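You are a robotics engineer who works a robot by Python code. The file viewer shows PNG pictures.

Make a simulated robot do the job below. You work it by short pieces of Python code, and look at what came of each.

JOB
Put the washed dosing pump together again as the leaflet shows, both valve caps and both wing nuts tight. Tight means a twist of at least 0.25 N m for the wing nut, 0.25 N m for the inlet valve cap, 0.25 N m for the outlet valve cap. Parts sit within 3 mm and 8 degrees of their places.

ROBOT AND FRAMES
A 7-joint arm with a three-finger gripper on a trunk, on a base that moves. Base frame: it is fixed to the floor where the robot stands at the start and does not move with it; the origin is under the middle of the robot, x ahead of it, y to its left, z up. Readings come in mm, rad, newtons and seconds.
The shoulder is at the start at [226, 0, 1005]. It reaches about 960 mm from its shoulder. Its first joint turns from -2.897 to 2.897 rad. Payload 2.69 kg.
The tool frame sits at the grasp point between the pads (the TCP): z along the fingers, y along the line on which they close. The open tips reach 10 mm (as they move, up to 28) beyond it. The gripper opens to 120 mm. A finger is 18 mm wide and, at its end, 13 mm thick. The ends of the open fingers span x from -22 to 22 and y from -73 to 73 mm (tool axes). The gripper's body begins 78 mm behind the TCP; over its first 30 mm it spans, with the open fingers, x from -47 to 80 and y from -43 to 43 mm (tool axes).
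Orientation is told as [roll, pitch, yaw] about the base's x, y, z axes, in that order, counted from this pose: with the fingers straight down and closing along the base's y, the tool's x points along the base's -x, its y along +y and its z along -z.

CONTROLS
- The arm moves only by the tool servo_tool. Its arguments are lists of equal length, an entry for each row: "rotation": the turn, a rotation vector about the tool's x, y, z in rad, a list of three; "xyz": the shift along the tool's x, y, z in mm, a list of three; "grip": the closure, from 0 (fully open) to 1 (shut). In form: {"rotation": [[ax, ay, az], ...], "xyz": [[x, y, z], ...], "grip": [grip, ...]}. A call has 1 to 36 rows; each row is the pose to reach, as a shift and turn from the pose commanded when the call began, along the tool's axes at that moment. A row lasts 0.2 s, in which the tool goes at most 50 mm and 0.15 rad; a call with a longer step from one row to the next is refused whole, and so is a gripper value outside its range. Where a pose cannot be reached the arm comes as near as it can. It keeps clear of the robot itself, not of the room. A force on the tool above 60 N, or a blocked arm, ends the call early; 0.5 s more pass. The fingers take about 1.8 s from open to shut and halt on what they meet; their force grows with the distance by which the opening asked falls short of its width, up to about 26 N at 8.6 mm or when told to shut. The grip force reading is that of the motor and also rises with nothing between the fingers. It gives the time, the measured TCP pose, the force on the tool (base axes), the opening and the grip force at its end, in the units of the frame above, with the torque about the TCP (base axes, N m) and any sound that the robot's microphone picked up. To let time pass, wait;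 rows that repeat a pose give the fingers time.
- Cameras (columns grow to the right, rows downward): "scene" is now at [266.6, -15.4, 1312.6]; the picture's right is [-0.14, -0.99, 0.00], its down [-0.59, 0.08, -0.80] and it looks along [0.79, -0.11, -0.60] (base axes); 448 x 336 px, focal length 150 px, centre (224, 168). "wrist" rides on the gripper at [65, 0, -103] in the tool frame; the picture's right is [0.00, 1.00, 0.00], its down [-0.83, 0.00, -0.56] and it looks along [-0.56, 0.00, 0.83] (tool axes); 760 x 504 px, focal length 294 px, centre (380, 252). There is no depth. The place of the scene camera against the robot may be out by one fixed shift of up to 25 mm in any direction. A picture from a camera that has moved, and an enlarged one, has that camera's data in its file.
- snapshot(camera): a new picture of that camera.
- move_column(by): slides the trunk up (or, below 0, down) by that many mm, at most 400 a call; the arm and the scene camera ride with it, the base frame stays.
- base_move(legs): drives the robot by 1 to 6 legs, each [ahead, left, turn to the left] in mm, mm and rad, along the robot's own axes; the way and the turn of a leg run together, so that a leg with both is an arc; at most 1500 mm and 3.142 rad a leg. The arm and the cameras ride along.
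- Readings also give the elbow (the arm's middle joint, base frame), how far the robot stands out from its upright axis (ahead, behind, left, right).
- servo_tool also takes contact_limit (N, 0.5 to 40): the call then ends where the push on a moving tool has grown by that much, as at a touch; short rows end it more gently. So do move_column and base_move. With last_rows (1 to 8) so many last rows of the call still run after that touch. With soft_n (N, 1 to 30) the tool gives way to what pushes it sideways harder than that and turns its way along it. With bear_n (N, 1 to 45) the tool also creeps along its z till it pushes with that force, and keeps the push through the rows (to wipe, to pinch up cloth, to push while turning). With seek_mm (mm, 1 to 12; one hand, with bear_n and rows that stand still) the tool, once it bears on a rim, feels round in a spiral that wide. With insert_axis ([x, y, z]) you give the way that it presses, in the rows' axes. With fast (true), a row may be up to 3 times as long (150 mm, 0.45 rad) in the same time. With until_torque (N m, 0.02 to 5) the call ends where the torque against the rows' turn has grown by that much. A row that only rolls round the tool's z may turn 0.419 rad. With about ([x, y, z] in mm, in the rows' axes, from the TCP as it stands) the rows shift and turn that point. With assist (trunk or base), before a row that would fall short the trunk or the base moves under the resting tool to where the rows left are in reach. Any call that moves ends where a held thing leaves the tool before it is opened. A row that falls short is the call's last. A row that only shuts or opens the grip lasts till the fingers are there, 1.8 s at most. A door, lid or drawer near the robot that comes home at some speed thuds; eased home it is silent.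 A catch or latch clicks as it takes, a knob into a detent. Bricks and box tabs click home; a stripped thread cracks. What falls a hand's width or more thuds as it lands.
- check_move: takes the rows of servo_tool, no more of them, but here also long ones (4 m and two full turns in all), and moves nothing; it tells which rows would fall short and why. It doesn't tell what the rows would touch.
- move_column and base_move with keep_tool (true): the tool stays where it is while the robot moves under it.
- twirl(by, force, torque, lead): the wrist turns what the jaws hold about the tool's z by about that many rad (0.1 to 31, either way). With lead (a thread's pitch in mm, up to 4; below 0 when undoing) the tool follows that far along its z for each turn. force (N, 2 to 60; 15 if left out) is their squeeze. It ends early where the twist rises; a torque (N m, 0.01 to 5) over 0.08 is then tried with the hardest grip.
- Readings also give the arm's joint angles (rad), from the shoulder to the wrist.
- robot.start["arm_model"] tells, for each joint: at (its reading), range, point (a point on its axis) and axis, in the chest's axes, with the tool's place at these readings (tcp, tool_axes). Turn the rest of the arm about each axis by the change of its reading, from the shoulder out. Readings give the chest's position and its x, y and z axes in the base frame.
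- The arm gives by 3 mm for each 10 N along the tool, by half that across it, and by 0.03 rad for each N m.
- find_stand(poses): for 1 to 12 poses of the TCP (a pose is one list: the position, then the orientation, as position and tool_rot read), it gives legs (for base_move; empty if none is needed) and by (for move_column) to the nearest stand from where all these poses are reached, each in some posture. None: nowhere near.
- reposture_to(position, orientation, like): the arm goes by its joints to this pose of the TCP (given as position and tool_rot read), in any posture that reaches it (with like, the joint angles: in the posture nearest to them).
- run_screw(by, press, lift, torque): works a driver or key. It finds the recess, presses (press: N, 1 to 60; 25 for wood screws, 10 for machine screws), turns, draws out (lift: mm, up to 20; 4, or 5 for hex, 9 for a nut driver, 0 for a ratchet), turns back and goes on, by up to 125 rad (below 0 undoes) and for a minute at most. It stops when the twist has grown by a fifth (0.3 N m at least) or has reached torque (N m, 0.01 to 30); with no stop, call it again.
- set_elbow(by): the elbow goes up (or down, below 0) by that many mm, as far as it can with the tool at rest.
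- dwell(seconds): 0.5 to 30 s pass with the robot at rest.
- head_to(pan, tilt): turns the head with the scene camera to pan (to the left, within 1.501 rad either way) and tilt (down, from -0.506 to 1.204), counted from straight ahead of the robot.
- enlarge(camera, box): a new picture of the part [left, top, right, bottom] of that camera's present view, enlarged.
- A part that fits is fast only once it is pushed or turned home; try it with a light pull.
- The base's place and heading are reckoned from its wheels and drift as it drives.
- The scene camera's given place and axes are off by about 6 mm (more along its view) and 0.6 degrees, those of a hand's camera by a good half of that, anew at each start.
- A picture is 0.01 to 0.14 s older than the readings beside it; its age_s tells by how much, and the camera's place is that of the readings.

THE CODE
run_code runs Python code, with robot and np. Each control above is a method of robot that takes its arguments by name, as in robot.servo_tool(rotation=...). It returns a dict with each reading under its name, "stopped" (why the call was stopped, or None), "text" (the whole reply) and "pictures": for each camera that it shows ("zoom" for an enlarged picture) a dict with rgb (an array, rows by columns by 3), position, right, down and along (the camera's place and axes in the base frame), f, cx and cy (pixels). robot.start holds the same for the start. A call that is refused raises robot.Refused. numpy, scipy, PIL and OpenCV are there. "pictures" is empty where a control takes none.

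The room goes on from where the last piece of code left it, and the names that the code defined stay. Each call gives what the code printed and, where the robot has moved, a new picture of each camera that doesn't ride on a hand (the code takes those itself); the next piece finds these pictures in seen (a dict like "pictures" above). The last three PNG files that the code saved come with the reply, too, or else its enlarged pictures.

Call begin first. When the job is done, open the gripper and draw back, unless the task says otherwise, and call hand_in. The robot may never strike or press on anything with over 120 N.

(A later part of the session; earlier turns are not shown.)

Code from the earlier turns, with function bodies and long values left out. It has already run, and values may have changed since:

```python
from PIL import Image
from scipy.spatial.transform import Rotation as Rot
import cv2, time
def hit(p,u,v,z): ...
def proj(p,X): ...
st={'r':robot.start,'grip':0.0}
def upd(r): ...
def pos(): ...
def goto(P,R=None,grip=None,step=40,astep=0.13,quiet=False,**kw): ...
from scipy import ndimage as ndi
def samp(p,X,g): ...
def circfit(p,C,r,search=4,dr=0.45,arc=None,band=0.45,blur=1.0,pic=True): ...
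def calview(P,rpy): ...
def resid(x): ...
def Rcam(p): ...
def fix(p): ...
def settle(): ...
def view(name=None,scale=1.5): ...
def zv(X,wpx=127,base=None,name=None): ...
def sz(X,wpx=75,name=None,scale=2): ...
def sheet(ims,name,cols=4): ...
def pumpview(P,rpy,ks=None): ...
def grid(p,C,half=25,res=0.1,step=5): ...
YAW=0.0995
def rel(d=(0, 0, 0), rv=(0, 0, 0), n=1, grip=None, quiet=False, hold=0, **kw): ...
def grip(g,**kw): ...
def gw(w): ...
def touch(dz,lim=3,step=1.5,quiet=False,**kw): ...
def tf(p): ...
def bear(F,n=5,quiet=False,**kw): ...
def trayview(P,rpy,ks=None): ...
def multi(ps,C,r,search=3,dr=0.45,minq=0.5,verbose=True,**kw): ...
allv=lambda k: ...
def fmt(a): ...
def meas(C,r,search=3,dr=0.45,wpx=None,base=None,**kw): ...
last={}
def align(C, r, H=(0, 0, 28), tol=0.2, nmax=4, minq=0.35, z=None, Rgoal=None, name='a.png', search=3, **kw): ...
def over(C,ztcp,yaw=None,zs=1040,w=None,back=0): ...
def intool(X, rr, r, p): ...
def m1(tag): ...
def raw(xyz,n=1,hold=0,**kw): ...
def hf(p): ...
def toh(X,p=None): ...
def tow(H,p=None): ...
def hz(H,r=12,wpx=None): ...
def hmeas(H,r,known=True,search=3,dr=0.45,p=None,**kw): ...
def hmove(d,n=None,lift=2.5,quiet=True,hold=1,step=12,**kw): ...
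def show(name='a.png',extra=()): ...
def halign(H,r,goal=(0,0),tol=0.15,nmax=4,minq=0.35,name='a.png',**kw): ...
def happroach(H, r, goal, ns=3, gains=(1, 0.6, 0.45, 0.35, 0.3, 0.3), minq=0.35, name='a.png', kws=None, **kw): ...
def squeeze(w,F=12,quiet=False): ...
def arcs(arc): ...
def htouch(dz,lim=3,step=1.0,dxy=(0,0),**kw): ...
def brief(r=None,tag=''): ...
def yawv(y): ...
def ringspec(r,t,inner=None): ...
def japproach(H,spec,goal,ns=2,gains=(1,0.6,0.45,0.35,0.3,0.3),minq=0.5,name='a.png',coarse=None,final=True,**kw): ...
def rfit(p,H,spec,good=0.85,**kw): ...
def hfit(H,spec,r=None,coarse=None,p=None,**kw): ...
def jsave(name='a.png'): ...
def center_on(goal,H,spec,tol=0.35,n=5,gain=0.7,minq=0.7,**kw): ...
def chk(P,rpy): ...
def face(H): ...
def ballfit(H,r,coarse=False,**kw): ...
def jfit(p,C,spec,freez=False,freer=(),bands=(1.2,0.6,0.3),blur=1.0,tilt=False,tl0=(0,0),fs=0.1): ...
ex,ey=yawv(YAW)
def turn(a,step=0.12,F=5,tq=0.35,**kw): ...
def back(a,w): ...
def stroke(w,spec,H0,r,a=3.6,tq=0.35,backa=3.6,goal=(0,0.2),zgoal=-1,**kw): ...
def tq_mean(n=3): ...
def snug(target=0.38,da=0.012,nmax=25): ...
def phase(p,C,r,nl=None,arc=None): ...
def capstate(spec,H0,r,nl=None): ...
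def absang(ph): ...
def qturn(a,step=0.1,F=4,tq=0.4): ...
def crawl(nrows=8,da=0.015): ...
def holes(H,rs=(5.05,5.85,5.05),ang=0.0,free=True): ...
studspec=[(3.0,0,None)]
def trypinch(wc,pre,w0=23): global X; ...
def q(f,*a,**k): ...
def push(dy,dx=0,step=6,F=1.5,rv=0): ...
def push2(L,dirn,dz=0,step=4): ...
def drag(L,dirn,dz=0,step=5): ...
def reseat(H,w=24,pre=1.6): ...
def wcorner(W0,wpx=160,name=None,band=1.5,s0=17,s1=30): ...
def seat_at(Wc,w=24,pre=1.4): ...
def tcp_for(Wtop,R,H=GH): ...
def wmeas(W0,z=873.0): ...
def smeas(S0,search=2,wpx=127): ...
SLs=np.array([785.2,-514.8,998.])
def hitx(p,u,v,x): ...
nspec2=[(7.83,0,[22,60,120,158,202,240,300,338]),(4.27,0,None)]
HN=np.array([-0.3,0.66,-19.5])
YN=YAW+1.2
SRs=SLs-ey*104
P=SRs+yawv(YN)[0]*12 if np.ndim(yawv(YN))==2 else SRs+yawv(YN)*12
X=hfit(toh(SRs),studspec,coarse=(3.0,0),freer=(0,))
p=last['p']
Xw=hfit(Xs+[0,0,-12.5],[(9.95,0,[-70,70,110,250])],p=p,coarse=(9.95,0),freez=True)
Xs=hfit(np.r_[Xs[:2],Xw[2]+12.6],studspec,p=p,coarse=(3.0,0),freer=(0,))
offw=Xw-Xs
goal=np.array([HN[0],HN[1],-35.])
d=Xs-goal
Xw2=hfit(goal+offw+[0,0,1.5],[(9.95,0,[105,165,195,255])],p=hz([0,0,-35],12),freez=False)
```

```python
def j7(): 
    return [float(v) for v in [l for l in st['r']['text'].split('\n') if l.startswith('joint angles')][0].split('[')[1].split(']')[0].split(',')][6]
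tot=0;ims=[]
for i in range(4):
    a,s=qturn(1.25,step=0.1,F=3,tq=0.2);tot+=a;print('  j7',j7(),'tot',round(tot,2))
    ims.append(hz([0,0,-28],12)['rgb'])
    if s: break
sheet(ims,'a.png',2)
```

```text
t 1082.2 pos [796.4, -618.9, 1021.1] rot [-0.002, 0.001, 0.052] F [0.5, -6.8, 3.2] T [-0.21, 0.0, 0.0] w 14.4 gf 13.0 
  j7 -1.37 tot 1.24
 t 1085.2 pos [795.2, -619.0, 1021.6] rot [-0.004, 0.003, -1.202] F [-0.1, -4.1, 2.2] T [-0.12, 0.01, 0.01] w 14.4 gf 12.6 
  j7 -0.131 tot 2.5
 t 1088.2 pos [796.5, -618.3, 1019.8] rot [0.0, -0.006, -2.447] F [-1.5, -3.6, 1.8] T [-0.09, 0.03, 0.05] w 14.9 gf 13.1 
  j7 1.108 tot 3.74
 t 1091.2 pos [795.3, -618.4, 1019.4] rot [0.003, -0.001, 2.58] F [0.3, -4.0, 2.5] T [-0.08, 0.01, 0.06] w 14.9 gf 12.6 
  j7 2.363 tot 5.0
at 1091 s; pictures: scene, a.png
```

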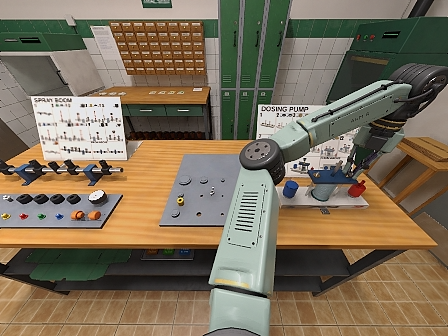

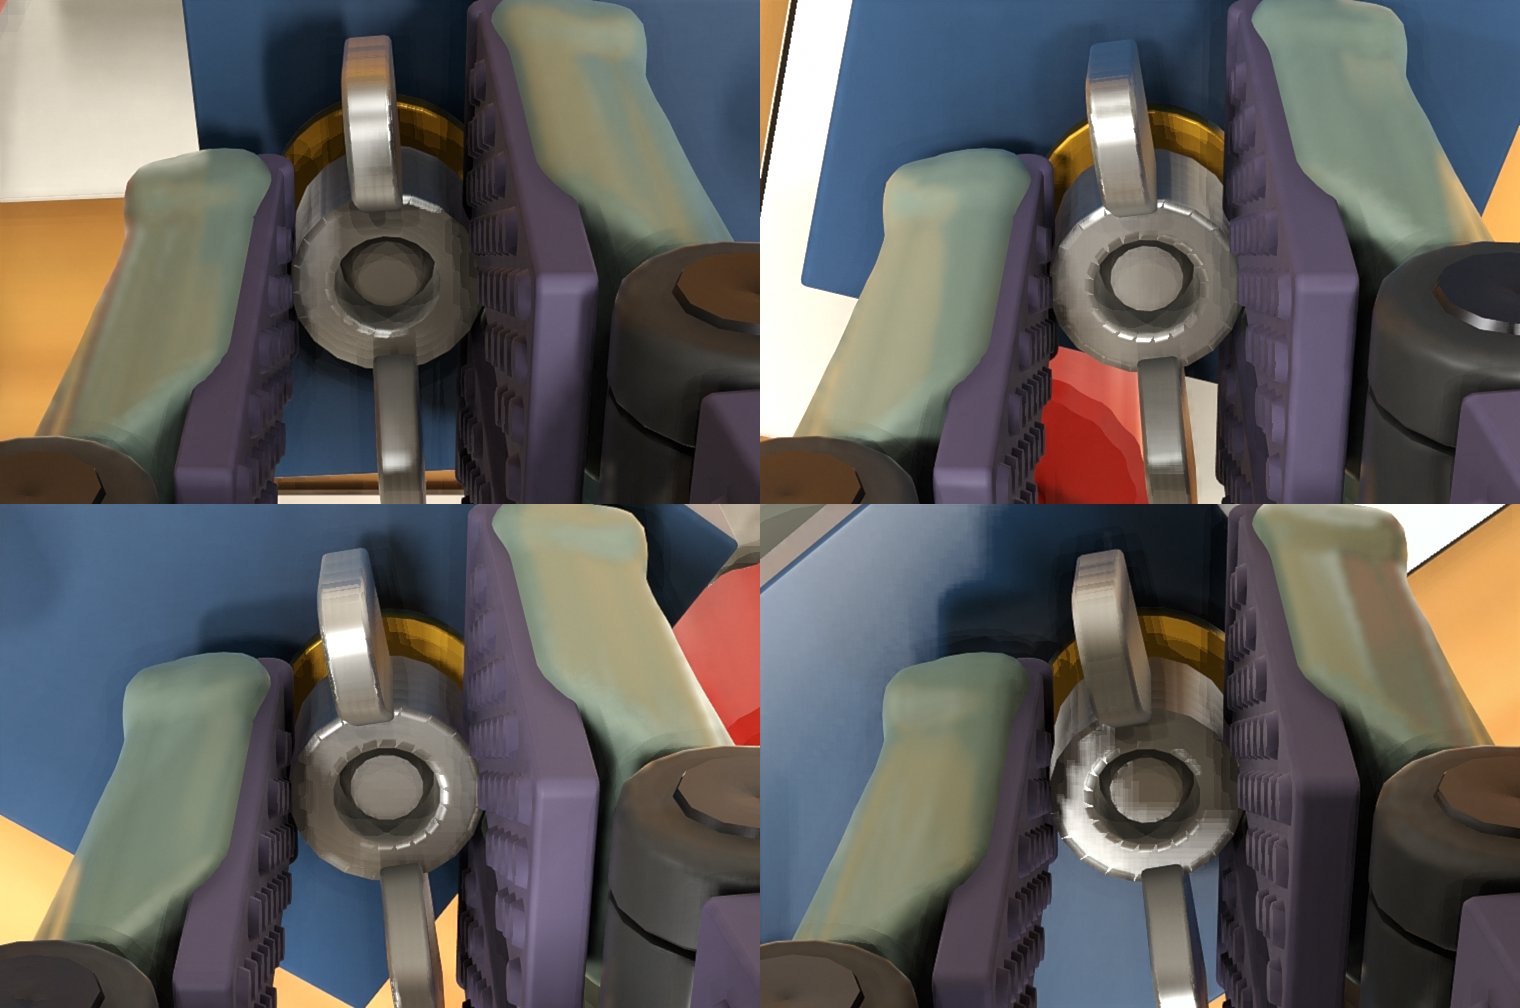

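```python
def wingang(p,X,rng=0.45,dz=9.8,th=1.85):
    g=cv2.GaussianBlur(p['rgb'].astype(np.float32),(0,0),1.0)
    best=[]
    A=np.arange(-rng,rng,0.005);rs=np.r_[np.linspace(14.5,19,8),-np.linspace(14.5,19,8)]
    for a in A:
        u=np.array([np.cos(a),np.sin(a),0]);n=np.array([-np.sin(a),np.cos(a),0])
        P=X+[0,0,dz]+rs[:,None]*u;sc=[]
        for sg in (1,-1):
            e=0
            for t in (th-0.15,th,th+0.15):
                Q=(P+sg*n*t)[None];a1,ok=samp(p,Q+n*0.15,g);a2,_=samp(p,Q-n*0.15,g)
                e=np.maximum(e,np.linalg.norm(a1-a2,axis=2)*ok)
            sc.append(np.sqrt(np.minimum(e,40)).mean())
        best.append(sum(sc))
    best=ndi.gaussian_filter1d(np.array(best),1.5);a=A[np.argmax(best)]
    im=last['jim']
    u=np.array([np.cos(a),np.sin(a),0])
    for r in rs:
        uu,vv=proj(p,X+[0,0,dz]+r*u);cv2.circle(im,(int(uu),int(vv)),2,(255,0,255),-1)
    return float(a),float(best.max()/np.median(best))
nspec=[(7.83,0,[35,145,215,325]),(4.27,0,None)]
def hubfit(H,coarse=True,spec=None,**kw):
    p=hz(H,12,wpx=150)
    X=hfit(H,spec or nspec,p=p,fs=0.15,coarse=(7.83,0) if coarse else None,**kw)
    return X,p
grip(gw(22),n=2)
X,p=hubfit([0,0.5,-19.2],freez=True);print(last['W'],wingang(p,X));a=last['jim'].copy()
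hmove([X[0],X[1]-0.5,25],lift=0)
n=11
r=upd(robot.servo_tool(rotation=[[0,0,-3.3*(i+1)/n] for i in range(n)]+[[0,0,-3.3]],xyz=[[0,0,0]]*(n+1),grip=[st['grip']]*(n+1)));brief(r)
X,p=hubfit([0,0,-44.2],freez=True);print(last['W'],wingang(p,X))
sheet([a,last['jim']],'a.png',2)
s=sz(SRs,50,'b.png')
```

```text
t 1092.3 pos [795.3, -618.6, 1019.4] rot [0.003, -0.003, 2.58] F [0.3, 0.4, 0.6] T [0.03, -0.01, 0.0] w 22.0 gf 0.0 
    mean force: [0.19, -0.14, 0.17]
  fit [1.63, 0.87, -24.07] tilt deg [0.0, 0.0] r [7.83, 4.27] q 0.63 [-0.02, 0.04]
[ 793.71 -617.6   995.6 ] (0.19500000000000056, 2.0440871715545654)
 t 1095.9 pos [795.5, -617.4, 1042.8] rot [0.001, 0.0, -0.398] F [0.3, -0.2, 0.0] T [0.02, 0.01, 0.01] w 22.0 gf 0.1 
  fit [0.22, -1.06, -41.63] tilt deg [0.0, 0.0] r [7.83, 4.27] q 0.9 [0.01, -0.03]
[ 794.8  -618.27 1001.36] (0.02500000000000041, 2.462568998336792)
at 1096 s; pictures: scene, a.png, b.png
```

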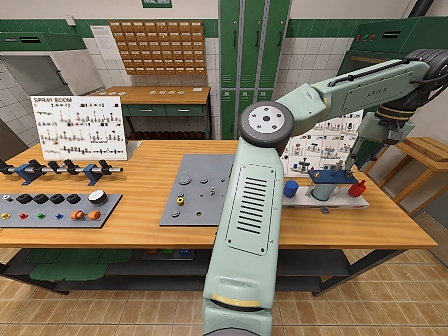

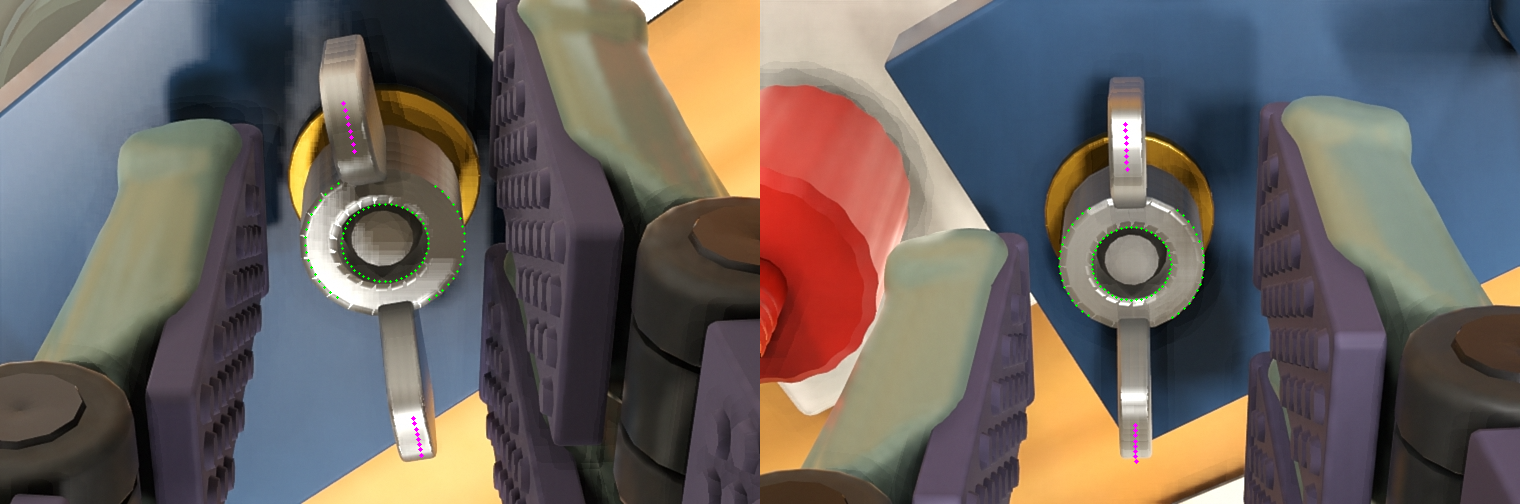

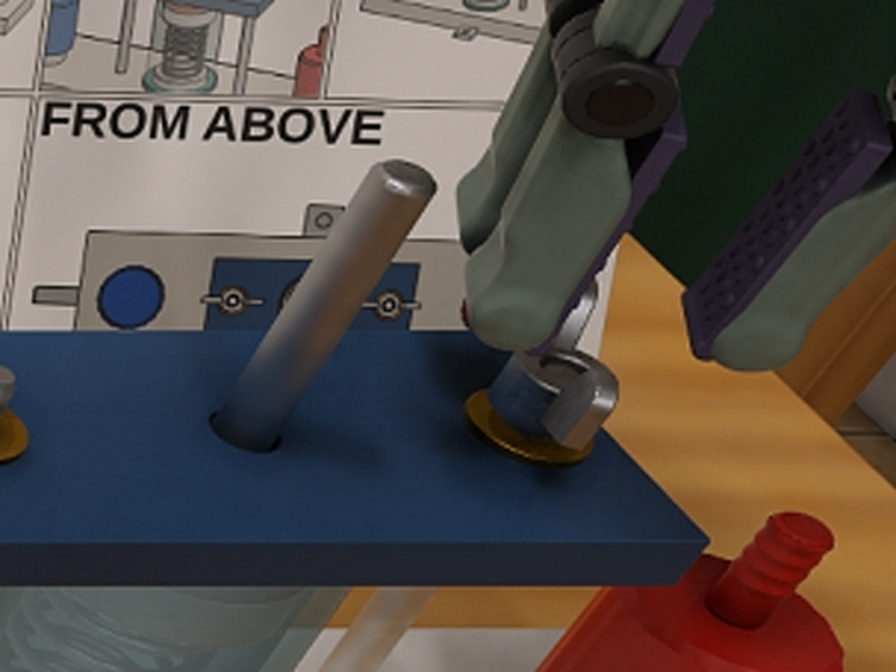

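```python
def roll(a,step=0.3,hold=1):
    n=int(np.ceil(abs(a)/step))
    return upd(robot.servo_tool(rotation=[[0,0,a*(i+1)/n] for i in range(n)]+[[0,0,a]]*hold,xyz=[[0,0,0]]*(n+hold),grip=[st['grip']]*(n+hold)))
AB=[0.2,0.6,0]
def aturn(a,step=0.12,F=2.5,tq=0.15):
    n=int(np.ceil(abs(a)/step));y0=st['r']['tool_rot'][2]
    kw={'bear_n':F} if F else {}
    r=upd(robot.servo_tool(rotation=[[0,0,a*(i+1)/n] for i in range(n)],xyz=[[0,0,0]]*n,grip=[st['grip']]*n,until_torque=tq,about=AB,**kw));brief(r)
    return (y0-r['tool_rot'][2]+0.5)%(2*np.pi)-0.5,r['stopped']
def regrip(hzw,S,ims=None,F=20):
    # hand is above the wings, open; hzw = world height of hub top
    H=toh(np.r_[S[:2],hzw])
    X,p=q(hubfit,H);wa,wq=wingang(p,X)
    if last['jq']<0.4 or np.hypot(*(X-H)[:2])>3: raise RuntimeError('hub fit %s %s'%(X,last['jq']))
    if abs(wa)>0.05: roll(-wa,step=0.2,hold=0);X=Rot.from_rotvec([0,0,-wa]).apply(X)
    hmove([X[0]+0.2,X[1]-0.6,X[2]+19.3],lift=0,step=8)
    X2,p=q(hubfit,[-0.2,0.6,-19.3],coarse=True);wa2,_=wingang(p,X2)
    if ims is not None: ims.append(cv2.resize(last['jim'],None,fx=.6,fy=.6))
    d=X2[:2]-[-0.2,0.6]
    if 0.55<np.hypot(*d)<2.5 and last['jq']>0.5: hmove([d[0]*0.8,d[1]*0.8,0])
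    r=squeeze(15,F,quiet=True)
    print('regrip X',fmt(X),'wa',round(wa,3),'X2',fmt(X2),'wa2',round(wa2,3),'q',round(last['jq'],2),'W',fmt(last['W']),'F',r['wrist_force'],'w',r['gripper_width'],'j7',j7())
def release_back(a=np.pi+0.05):
    grip(gw(22),n=2,quiet=True);hmove([0,0,25],lift=0,hold=0);roll(-a)
SRs=np.array([795.2,-618.4,998.]);hzw=1000.2;tot=4.8;ims=[]
for k in range(3):
    regrip(hzw,SRs,ims)
    a,s=aturn(np.pi);tot+=a;hzw=pos()[2]-19.2;print('   tot',round(tot,2),'hub',round(hzw,1))
    if s: break
    release_back()
sheet(ims,'a.png',3)
s_=sz(SRs,50,'b.png')
```

```text
regrip X [0.65, -1.07, -42.6] wa 0.025 X2 [-0.63, 0.65, -19.3] wa2 0.03 q 0.84 W [794.99, -618.46, 999.7] F [-1.1, -1.3, -0.4] w 14.9 j7 -0.881
 t 1104.2 pos [796.0, -617.6, 1018.8] rot [0.003, -0.003, 2.742] F [1.5, -3.0, -0.5] T [-0.02, -0.07, 0.04] w 14.6 gf 15.1 
   tot 7.94 hub 999.6
regrip X [0.27, -0.71, -42.7] wa 0.035 X2 [-1.0, 0.02, -19.3] wa2 0.035 q 0.86 W [795.87, -618.48, 999.45] F [0.2, -1.4, 0.0] w 14.4 j7 -0.925
 t 1117.8 pos [795.4, -617.8, 1017.7] rot [-0.002, 0.003, 2.793] F [4.2, 0.2, 3.0] T [0.0, -0.1, 0.03] w 14.4 gf 16.1 
   tot 11.08 hub 998.5
regrip X [1.24, -0.87, -44.49] wa 0.03 X2 [0.35, 0.09, -19.3] wa2 0.03 q 0.71 W [795.78, -618.49, 997.14] F [0.3, 1.8, -0.3] w 14.5 j7 -0.979
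 t 1131.3 pos [795.8, -618.4, 1016.4] rot [-0.004, 0.001, 2.839] F [-0.5, 3.1, 2.6] T [0.03, 0.04, 0.05] w 14.5 gf 16.3 
   tot 14.22 hub 997.2
at 1136 s; pictures: scene, a.png, b.png
```

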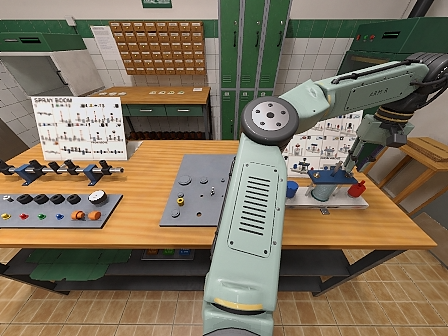

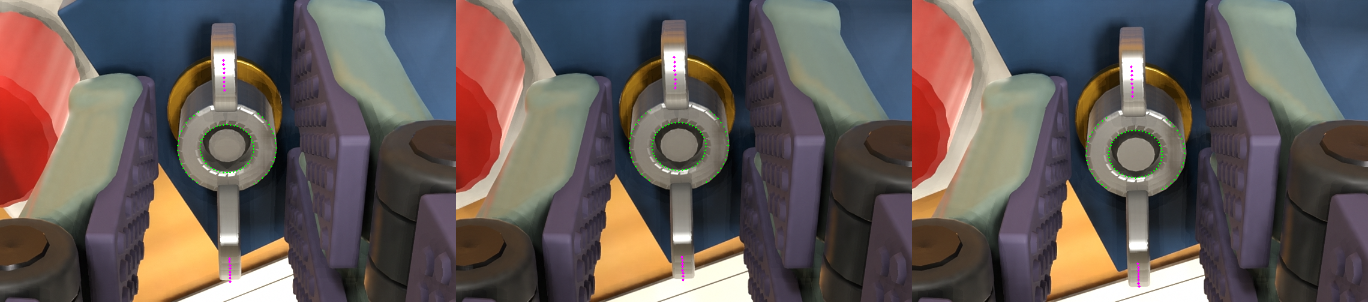

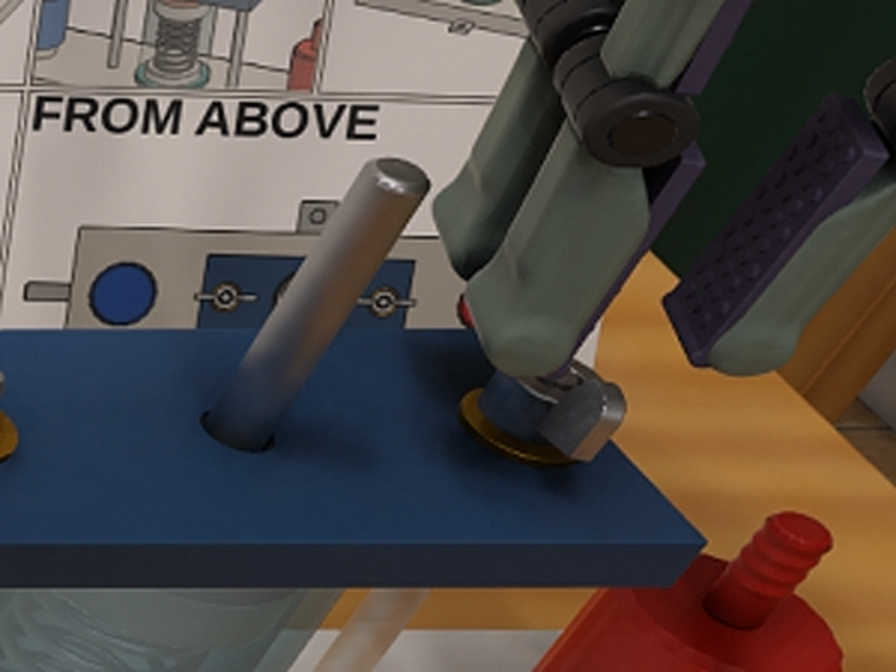

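```python
SRs=np.array([795.6,-618.4,998.]);ims=[]
for k,hzw in enumerate([998.3,997.8,997.6,997.6]):
    regrip(hzw,SRs,ims)
    a,s=aturn(np.pi,step=0.1);tot+=a;print('   tot',round(tot,2),'hub',round(pos()[2]-19.2,1))
    if s: break
    release_back()
settle();brief()
ims.append(cv2.resize(hz([0,0,-19.3],12,wpx=150)['rgb'],None,fx=.6,fy=.6))
sheet(ims,'a.png',3)
s_=sz(SRs,50,'b.png')
```

```text
regrip X [-0.3, 0.14, -41.8] wa 0.015 X2 [-0.21, 0.35, -19.3] wa2 0.02 q 0.82 W [794.9, -618.07, 997.76] F [-0.7, -1.4, -0.1] w 14.4 j7 -1.021
 t 1145.1 pos [796.5, -617.3, 1016.0] rot [-0.003, 0.0, 2.888] F [1.0, -0.7, 3.0] T [0.0, -0.03, 0.05] w 14.4 gf 16.1 
   tot 17.36 hub 996.8
regrip X [0.18, -0.8, -43.3] wa -0.025 X2 [0.22, 0.42, -19.3] wa2 -0.02 q 0.74 W [795.45, -618.52, 996.23] F [-1.1, -1.3, -0.5] w 14.3 j7 -1.075
 t 1158.6 pos [796.2, -616.9, 1015.2] rot [-0.004, 0.0, 2.942] F [3.2, -0.1, 0.8] T [0.02, -0.1, 0.05] w 14.3 gf 16.1 
   tot 20.51 hub 996.0
regrip X [0.07, -0.27, -41.7] wa -0.02 X2 [-0.79, 0.37, -19.3] wa2 -0.015 q 0.7 W [794.38, -618.57, 997.29] F [0.1, -0.5, 0.3] w 14.7 j7 -1.119
 t 1173.1 pos [795.2, -618.5, 1017.0] rot [-0.004, 0.004, 2.988] F [3.2, -0.2, 3.9] T [-0.03, -0.09, 0.03] w 14.7 gf 15.8 
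   tot 23.65 hub 997.8
regrip X [-0.22, -0.57, -43.7] wa 0.035 X2 [-0.26, 0.67, -19.3] wa2 0.035 q 0.72 W [794.84, -618.68, 997.98] F [0.6, -1.1, -0.6] w 14.7 j7 -1.178
 t 1186.8 pos [794.8, -617.6, 1014.8] rot [0.003, 0.003, 3.043] F [2.9, -0.2, -0.3] T [-0.01, -0.08, 0.06] w 14.4 gf 16.4 
   tot 26.79 hub 995.6
 t 1191.7 pos [794.4, -618.7, 1040.4] rot [0.001, 0.005, -0.056] F [0.2, 1.0, 0.4] T [0.0, 0.02, 0.01] w 21.4 gf 0.0 
    mean force: [-0.34, 0.42, -0.13]
at 1192 s; pictures: scene, a.png, b.png
```

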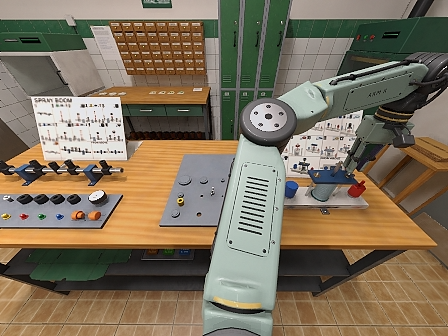

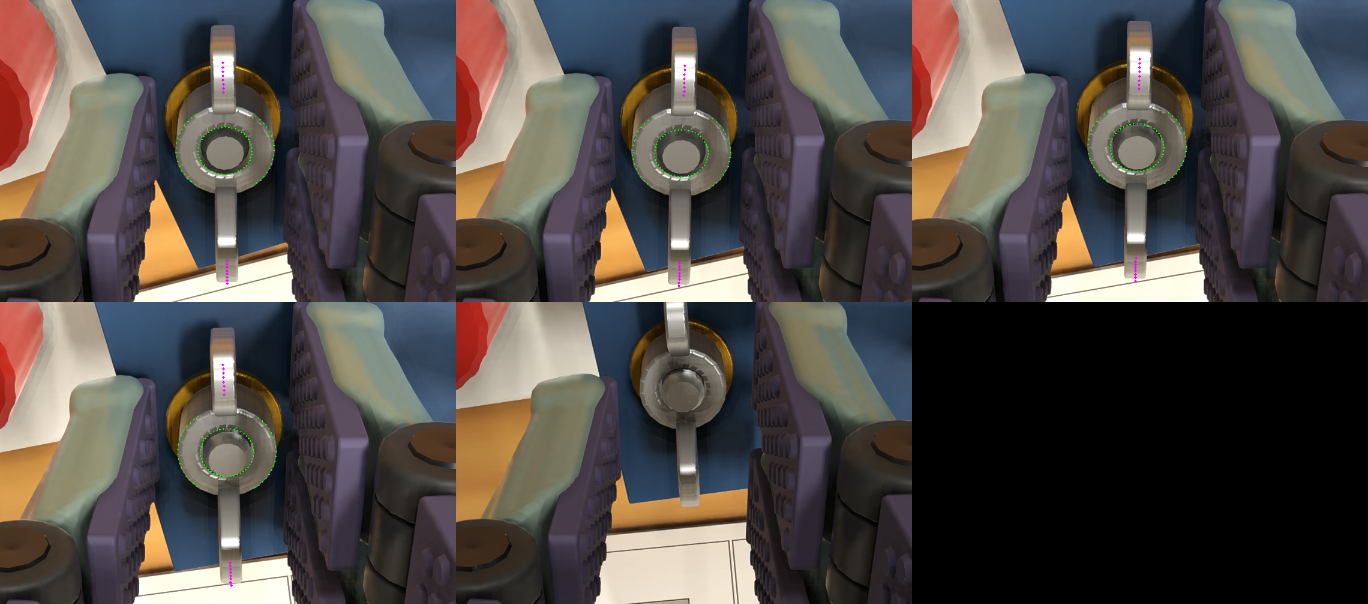

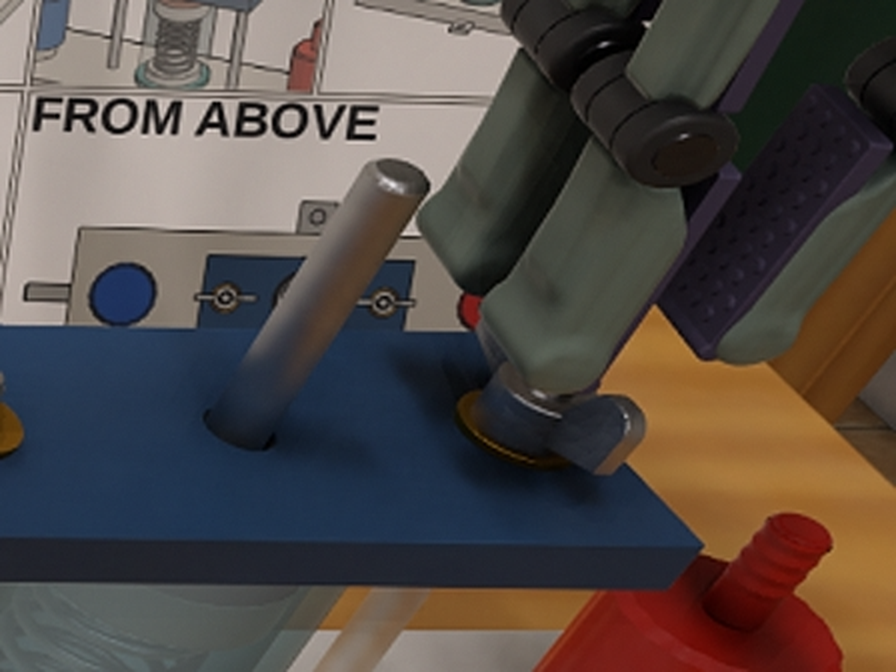

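```python
goto([795,-618,1090],None,quiet=True)
goto([700,-567,1085],[0,0,YAW],quiet=True)
goto([690,-575,1010],[0,-0.5,YAW],quiet=True);settle();brief()
p=view('a.png')
z=zv([790,-567,985],330,name='b.png')
s_=sz(np.array([790,-567,975.]),75,'c.png')
```

```text
t 1195.5 pos [689.3, -574.1, 1010.3] rot [-0.004, -0.496, 0.091] F [0.6, -0.4, -0.6] T [-0.02, -0.02, 0.02] w 21.4 gf 0.1 
    mean force: [0.56, -0.04, -0.28]
at 1195 s; pictures: scene, a.png, b.png, c.png
```

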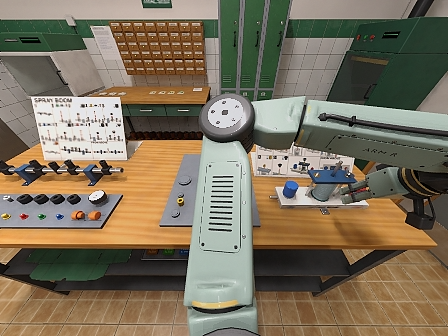

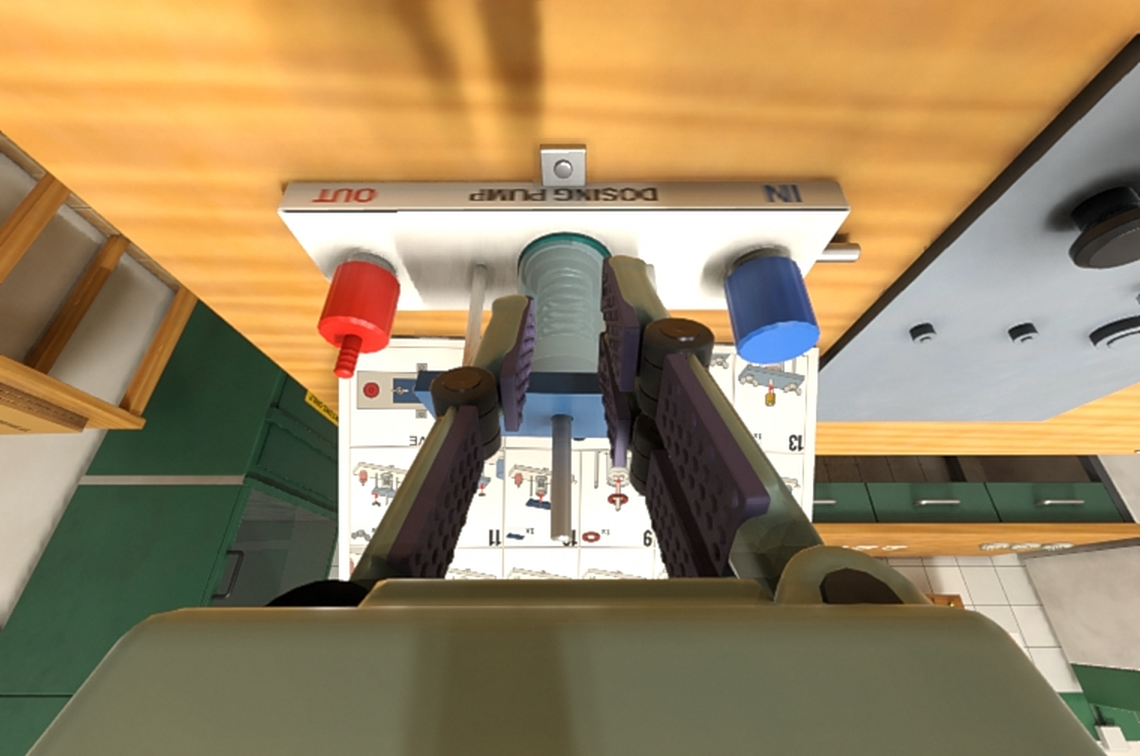

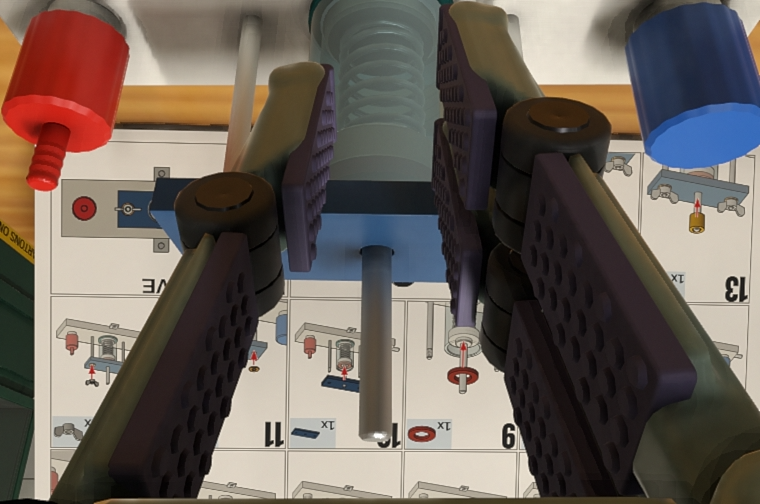

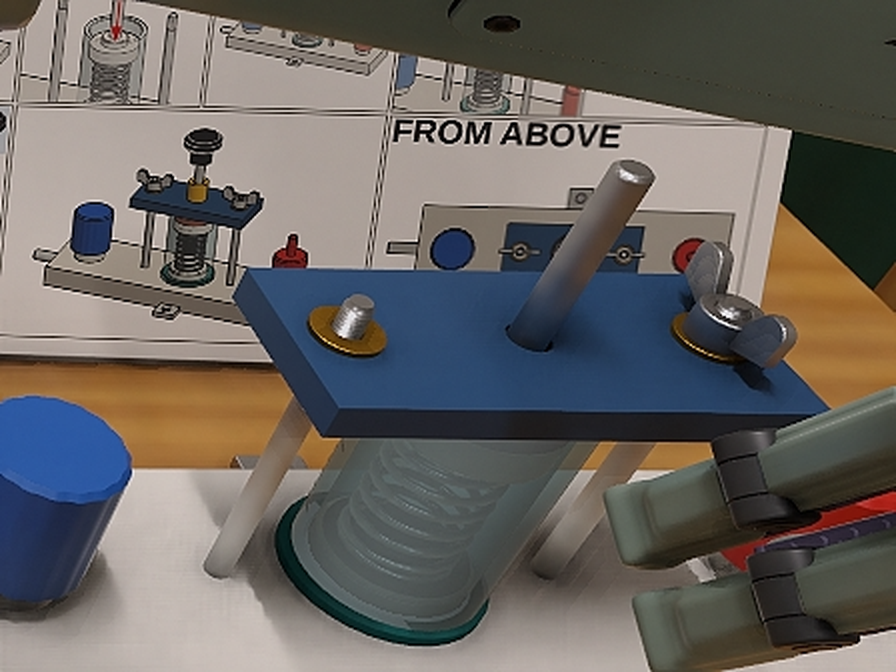

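```python
goto([690,-560,1070],[0,0,YAW],quiet=True)
goto([700,-350,1050],[0,0,YAW],quiet=True)
N2=np.array([766.8,-163.6,883.2])
goto([N2[0],N2[1],990],[0,0,YAW],quiet=True,grip=gw(26))
goto([N2[0],N2[1],930],[0,0,YAW+0.1]);settle()
X,p=hubfit(toh(N2));wa,wq=wingang(p,X);print(wa,wq,last['W']);a=last['jim'].copy()
N2=last['W'].copy()
roll(-wa)
X=japproach(toh(N2),nspec,[-0.2,0.5,-19.4],ns=2,freez=False,name=None,minq=0.4,fs=0.15)
print(wingang(last['p'],X))
sheet([a,last['jim']],'a.png',2)
```

```text
t 1201.2 pos [767.3, -164.0, 928.2] rot [0.001, 0.0, 0.196] F [-0.4, 0.4, 0.4] T [0.04, 0.03, -0.02] w 25.6 gf 0.1 
  fit [-1.02, 0.98, -45.3] tilt deg [0.0, 0.0] r [7.83, 4.27] q 0.97 [-0.03, -0.03]
-0.24999999999999983 2.369452953338623 [ 766.53 -163.42  883.93]
  fit [-1.36, 0.68, -44.57] tilt deg [0.0, 0.0] r [7.83, 4.27] q 0.99 [-0.07, -0.05]
  fit [-0.46, 0.3, -31.99] tilt deg [0.0, 0.0] r [7.83, 4.27] q 0.95 [-0.08, -0.05]
  fit [-0.32, 0.21, -19.4] tilt deg [0.0, 0.0] r [7.83, 4.27] q 0.98 [-0.07, -0.05]
  world [766.72, -163.04, 884.05] tcp [767.3, -163.3, 903.7]
(3.885780586188048e-16, 2.7537713050842285)
at 1204 s; pictures: scene, a.png
```

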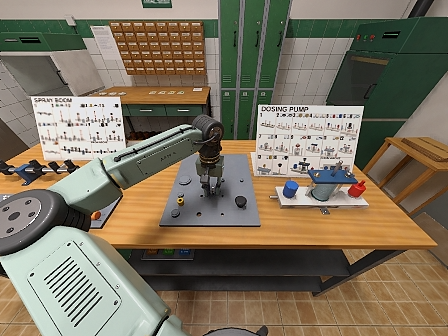

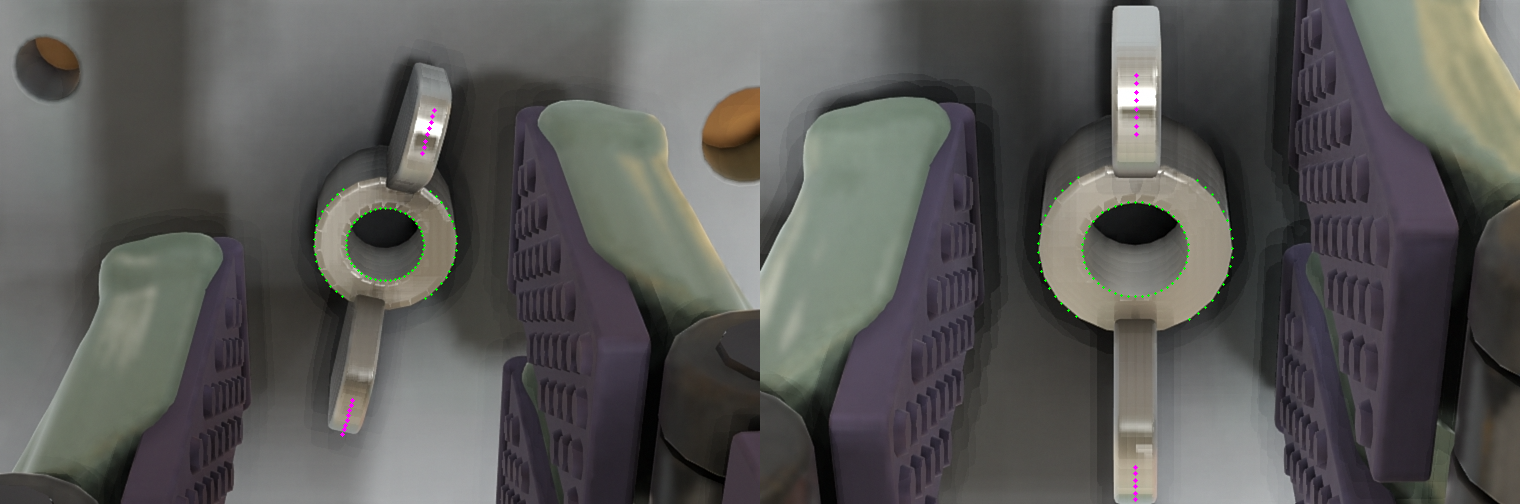

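```python
hmove([-0.1,-0.2,-1.0],lift=0)
squeeze(14.5,16)
hmove([0,0,25])
X=hfit([0,0.6,-19.5],nspec2,freez=True,tilt=True);a=last['jim'].copy()
goto([740,-300,1000],[0,0,0.6],quiet=True)
goto([740,-430,1085],[0,0,YN],quiet=True)
P=SLs+yawv(YN)[0]*12
goto([P[0],P[1],1075],[0,0,YN]);settle();print(j7())
X=hfit([0,0.6,-19.5],nspec2,freez=False);HN=X.copy()
Xs=hfit(toh(SLs),studspec,coarse=(3.0,0),freer=(0,));print(last['W']);b=last['jim'].copy();p=last['p']
Xw=hfit(Xs+[0,0,-11.6],[(9.95,0,[-70,70,110,250])],p=p,coarse=(9.95,0),freez=True);print(last['W'],Xw-Xs)
Xw=hfit(Xs+[0,0,-11.6],[(9.95,0,[-70,70,110,250])],p=p,coarse=(9.95,0),freer=(0,));print(last['W'],Xw-Xs)
sheet([a,b,last['jim']],'a.png',2)
```

```text
t 1205.4 pos [766.2, -164.4, 902.5] rot [0.002, 0.0, -0.051] F [1.2, 0.3, -1.0] T [-0.01, 0.02, -0.03] w 14.7 gf 14.3 
    mean force: [0.14, 0.14, 0.2]
  fit [-0.04, 0.62, -19.39] tilt deg [0.37, 0.28] r [7.83, 4.27] q 0.94 [-0.02, 0.02]
 t 1210.8 pos [788.4, -503.3, 1075.0] rot [0.004, 0.002, 1.298] F [-0.7, 0.9, 0.2] T [0.01, -0.04, 0.02] w 14.7 gf 14.2 
-2.539
  fit [-0.01, 0.63, -19.5] tilt deg [0.0, 0.0] r [7.83, 4.27] q 0.96 [-0.05, 0.03]
  fit [-12.44, -0.45, -77.12] tilt deg [0.0, 0.0] r [3.44] q 0.7 [-0.0]
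[ 784.5  -515.09  997.39]
  fit [-12.28, -1.28, -88.35] tilt deg [0.0, 0.0] r [9.95] q 0.97 [0.0]
[ 785.3  -515.16  986.15] [  0.16  -0.83 -11.23]
  fit [-12.18, -1.29, -88.72] tilt deg [0.0, 0.0] r [9.97] q 0.93 [0.0]
[ 785.33 -515.06  985.78] [  0.26  -0.84 -11.6 ]
at 1211 s; pictures: scene, a.png
```

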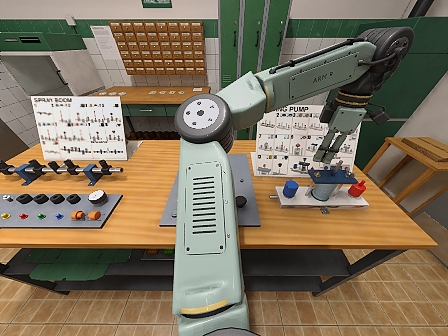

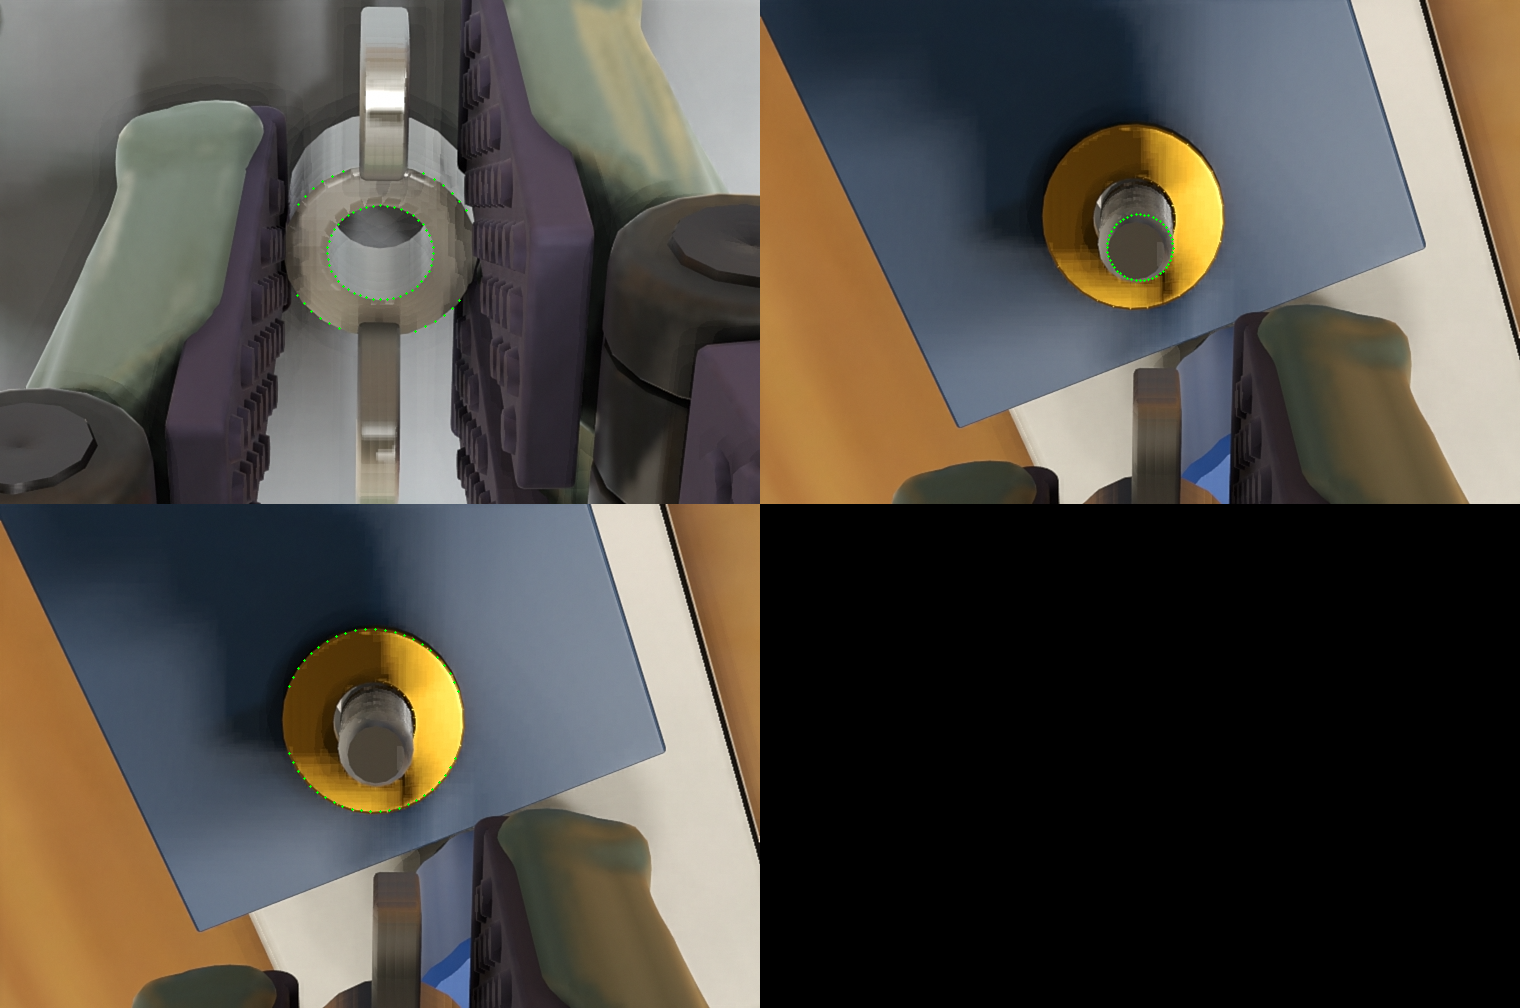

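```python
Xs=hit(p,377,250.5,-77.0);print(Xs)
offw=np.r_[(Xw-Xs)[:2],-11.7];print(offw)
goal=np.array([HN[0],HN[1],-34.5])
d=Xs-goal
hmove([d[0],d[1],d[2]+14],lift=0)
hmove([0,0,-14],lift=0,step=5,quiet=False)
for i in range(3):
    Xw2=hfit(goal+offw,[(9.95,0,[105,165,195,255])],p=hz([0,0,-35],12),freez=False);e=Xw2-offw-goal;print(e)
    if np.hypot(*e[:2])<0.4: break
    hmove([e[0]*0.8,e[1]*0.8,0])
a=last['jim'].copy()
htouch(10,2.5,step=0.7)
bear(3,n=8)
sheet([a,hz([0,0,-28],12)['rgb']],'a.png',2)
```

```text
[-12.22  -0.8  -77.  ]
[  0.03  -0.48 -11.7 ]
 t 1213.3 pos [786.8, -515.7, 1031.1] rot [0.004, 0.002, 1.298] F [-0.1, -0.7, 0.1] T [0.0, 0.01, 0.0] w 14.7 gf 14.0 
  fit [0.83, 0.72, -46.2] tilt deg [0.0, 0.0] r [9.95] q 0.85 [-0.0]
[0.8  0.57 0.  ]
  fit [0.55, -0.31, -46.2] tilt deg [0.0, 0.0] r [9.95] q 0.85 [0.0]
[ 0.53 -0.46  0.  ]
  fit [-0.0, 0.73, -46.2] tilt deg [0.0, 0.0] r [9.95] q 0.85 [-0.01]
[-0.03  0.58  0.  ]
 t 1218.0 pos [786.4, -514.8, 1025.2] rot [0.004, 0.003, 1.298] F [0.1, -0.9, -0.9] T [0.0, 0.0, -0.03] w 14.7 gf 13.6 STOP:stopped in row 10: the force on the tool changed by as much as was asked
 t 1220.0 pos [785.7, -514.9, 1022.0] rot [0.001, 0.004, 1.3] F [0.4, -2.5, 2.7] T [-0.1, -0.03, -0.01] w 14.3 gf 14.0 
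    mean force: [0.74, -2.74, 1.55]
at 1220 s; pictures: scene, a.png
```

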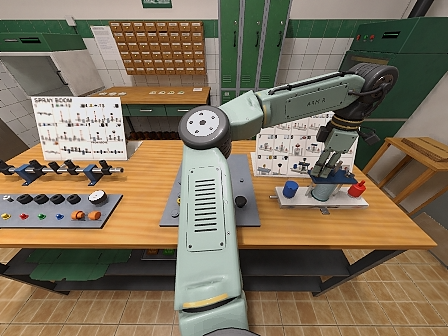

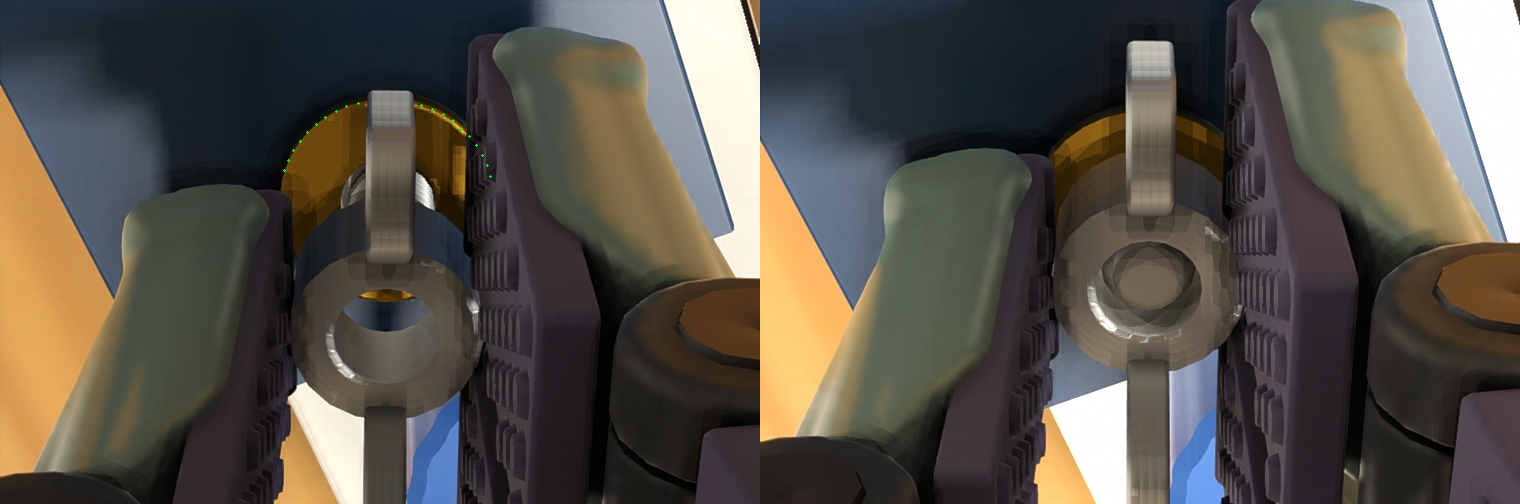

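```python
tot1=26.46;tot2=0;ims=[]
for i in range(2):
    a,s=aturn(2.5,step=0.1,F=3,tq=0.2);tot2+=a;print(' j7',j7())
    if s: break
SLs=np.array([785.3,-514.9,998.])
if not s:
    release_back(np.pi+0.1)
    for k in range(4):
        hzw=1002.4-tot2/(2*np.pi)*1.25
        regrip(hzw,SLs,ims)
        a,s=aturn(np.pi);tot2+=a;print('   tot',round(tot2,2),'hub',round(pos()[2]-19.2,1))
        if s: break
        release_back(np.pi+0.03)
    sheet(ims,'a.png',3)
s_=sz(np.array([790,-567,975.]),75,'b.png')
```

```text
t 1225.5 pos [784.3, -515.2, 1020.7] rot [-0.004, -0.001, -1.205] F [0.4, -2.4, 2.5] T [-0.09, -0.04, 0.04] w 14.3 gf 13.5 
 j7 -0.166
 t 1231.0 pos [785.9, -514.3, 1019.6] rot [0.004, -0.006, 2.578] F [0.7, -2.8, 2.7] T [-0.06, 0.01, 0.03] w 14.3 gf 13.9 
 j7 2.334
regrip X [-0.39, -1.22, -42.39] wa 0.045 X2 [-0.73, -0.02, -19.3] wa2 0.045 q 0.77 W [784.72, -513.75, 1001.42] F [0.3, 1.1, 0.7] w 14.6 j7 -0.827
 t 1244.9 pos [784.8, -513.4, 1021.5] rot [0.004, 0.0, 2.689] F [3.4, 0.8, 2.1] T [0.02, -0.12, 0.07] w 14.2 gf 15.3 
   tot 8.14 hub 1002.3
regrip X [-0.36, -0.33, -42.51] wa 0.145 X2 [0.2, 0.34, -19.3] wa2 0.0 q 0.87 W [783.78, -515.24, 1001.21] F [1.5, -0.4, -0.5] w 14.9 j7 -0.993
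 t 1257.7 pos [785.3, -515.0, 1019.5] rot [0.004, -0.005, 2.858] F [2.8, 0.0, 1.6] T [0.01, -0.12, 0.07] w 14.6 gf 15.0 
   tot 11.28 hub 1000.3
regrip X [0.44, -0.59, -42.74] wa 0.2 X2 [-0.26, 0.25, -19.3] wa2 -0.005 q 0.89 W [783.99, -514.73, 999.9] F [-0.2, -1.7, -0.9] w 14.7 j7 -1.239
 t 1271.0 pos [786.7, -513.2, 1017.7] rot [0.002, 0.002, 3.089] F [4.2, -1.0, 2.6] T [0.0, -0.04, 0.04] w 14.3 gf 16.9 
   tot 14.42 hub 998.5
regrip X [0.55, -0.94, -42.56] wa 0.08 X2 [-0.5, 0.67, -19.3] wa2 -0.005 q 0.91 W [783.72, -515.03, 1000.08] F [-1.2, -0.7, 0.2] w 14.8 j7 -1.354
 t 1284.3 pos [785.8, -513.7, 1017.4] rot [0.003, -0.006, -3.084] F [3.3, -1.0, 2.2] T [0.03, -0.08, 0.07] w 14.4 gf 16.0 
   tot 17.56 hub 998.2
at 1289 s; pictures: scene, a.png, b.png
```

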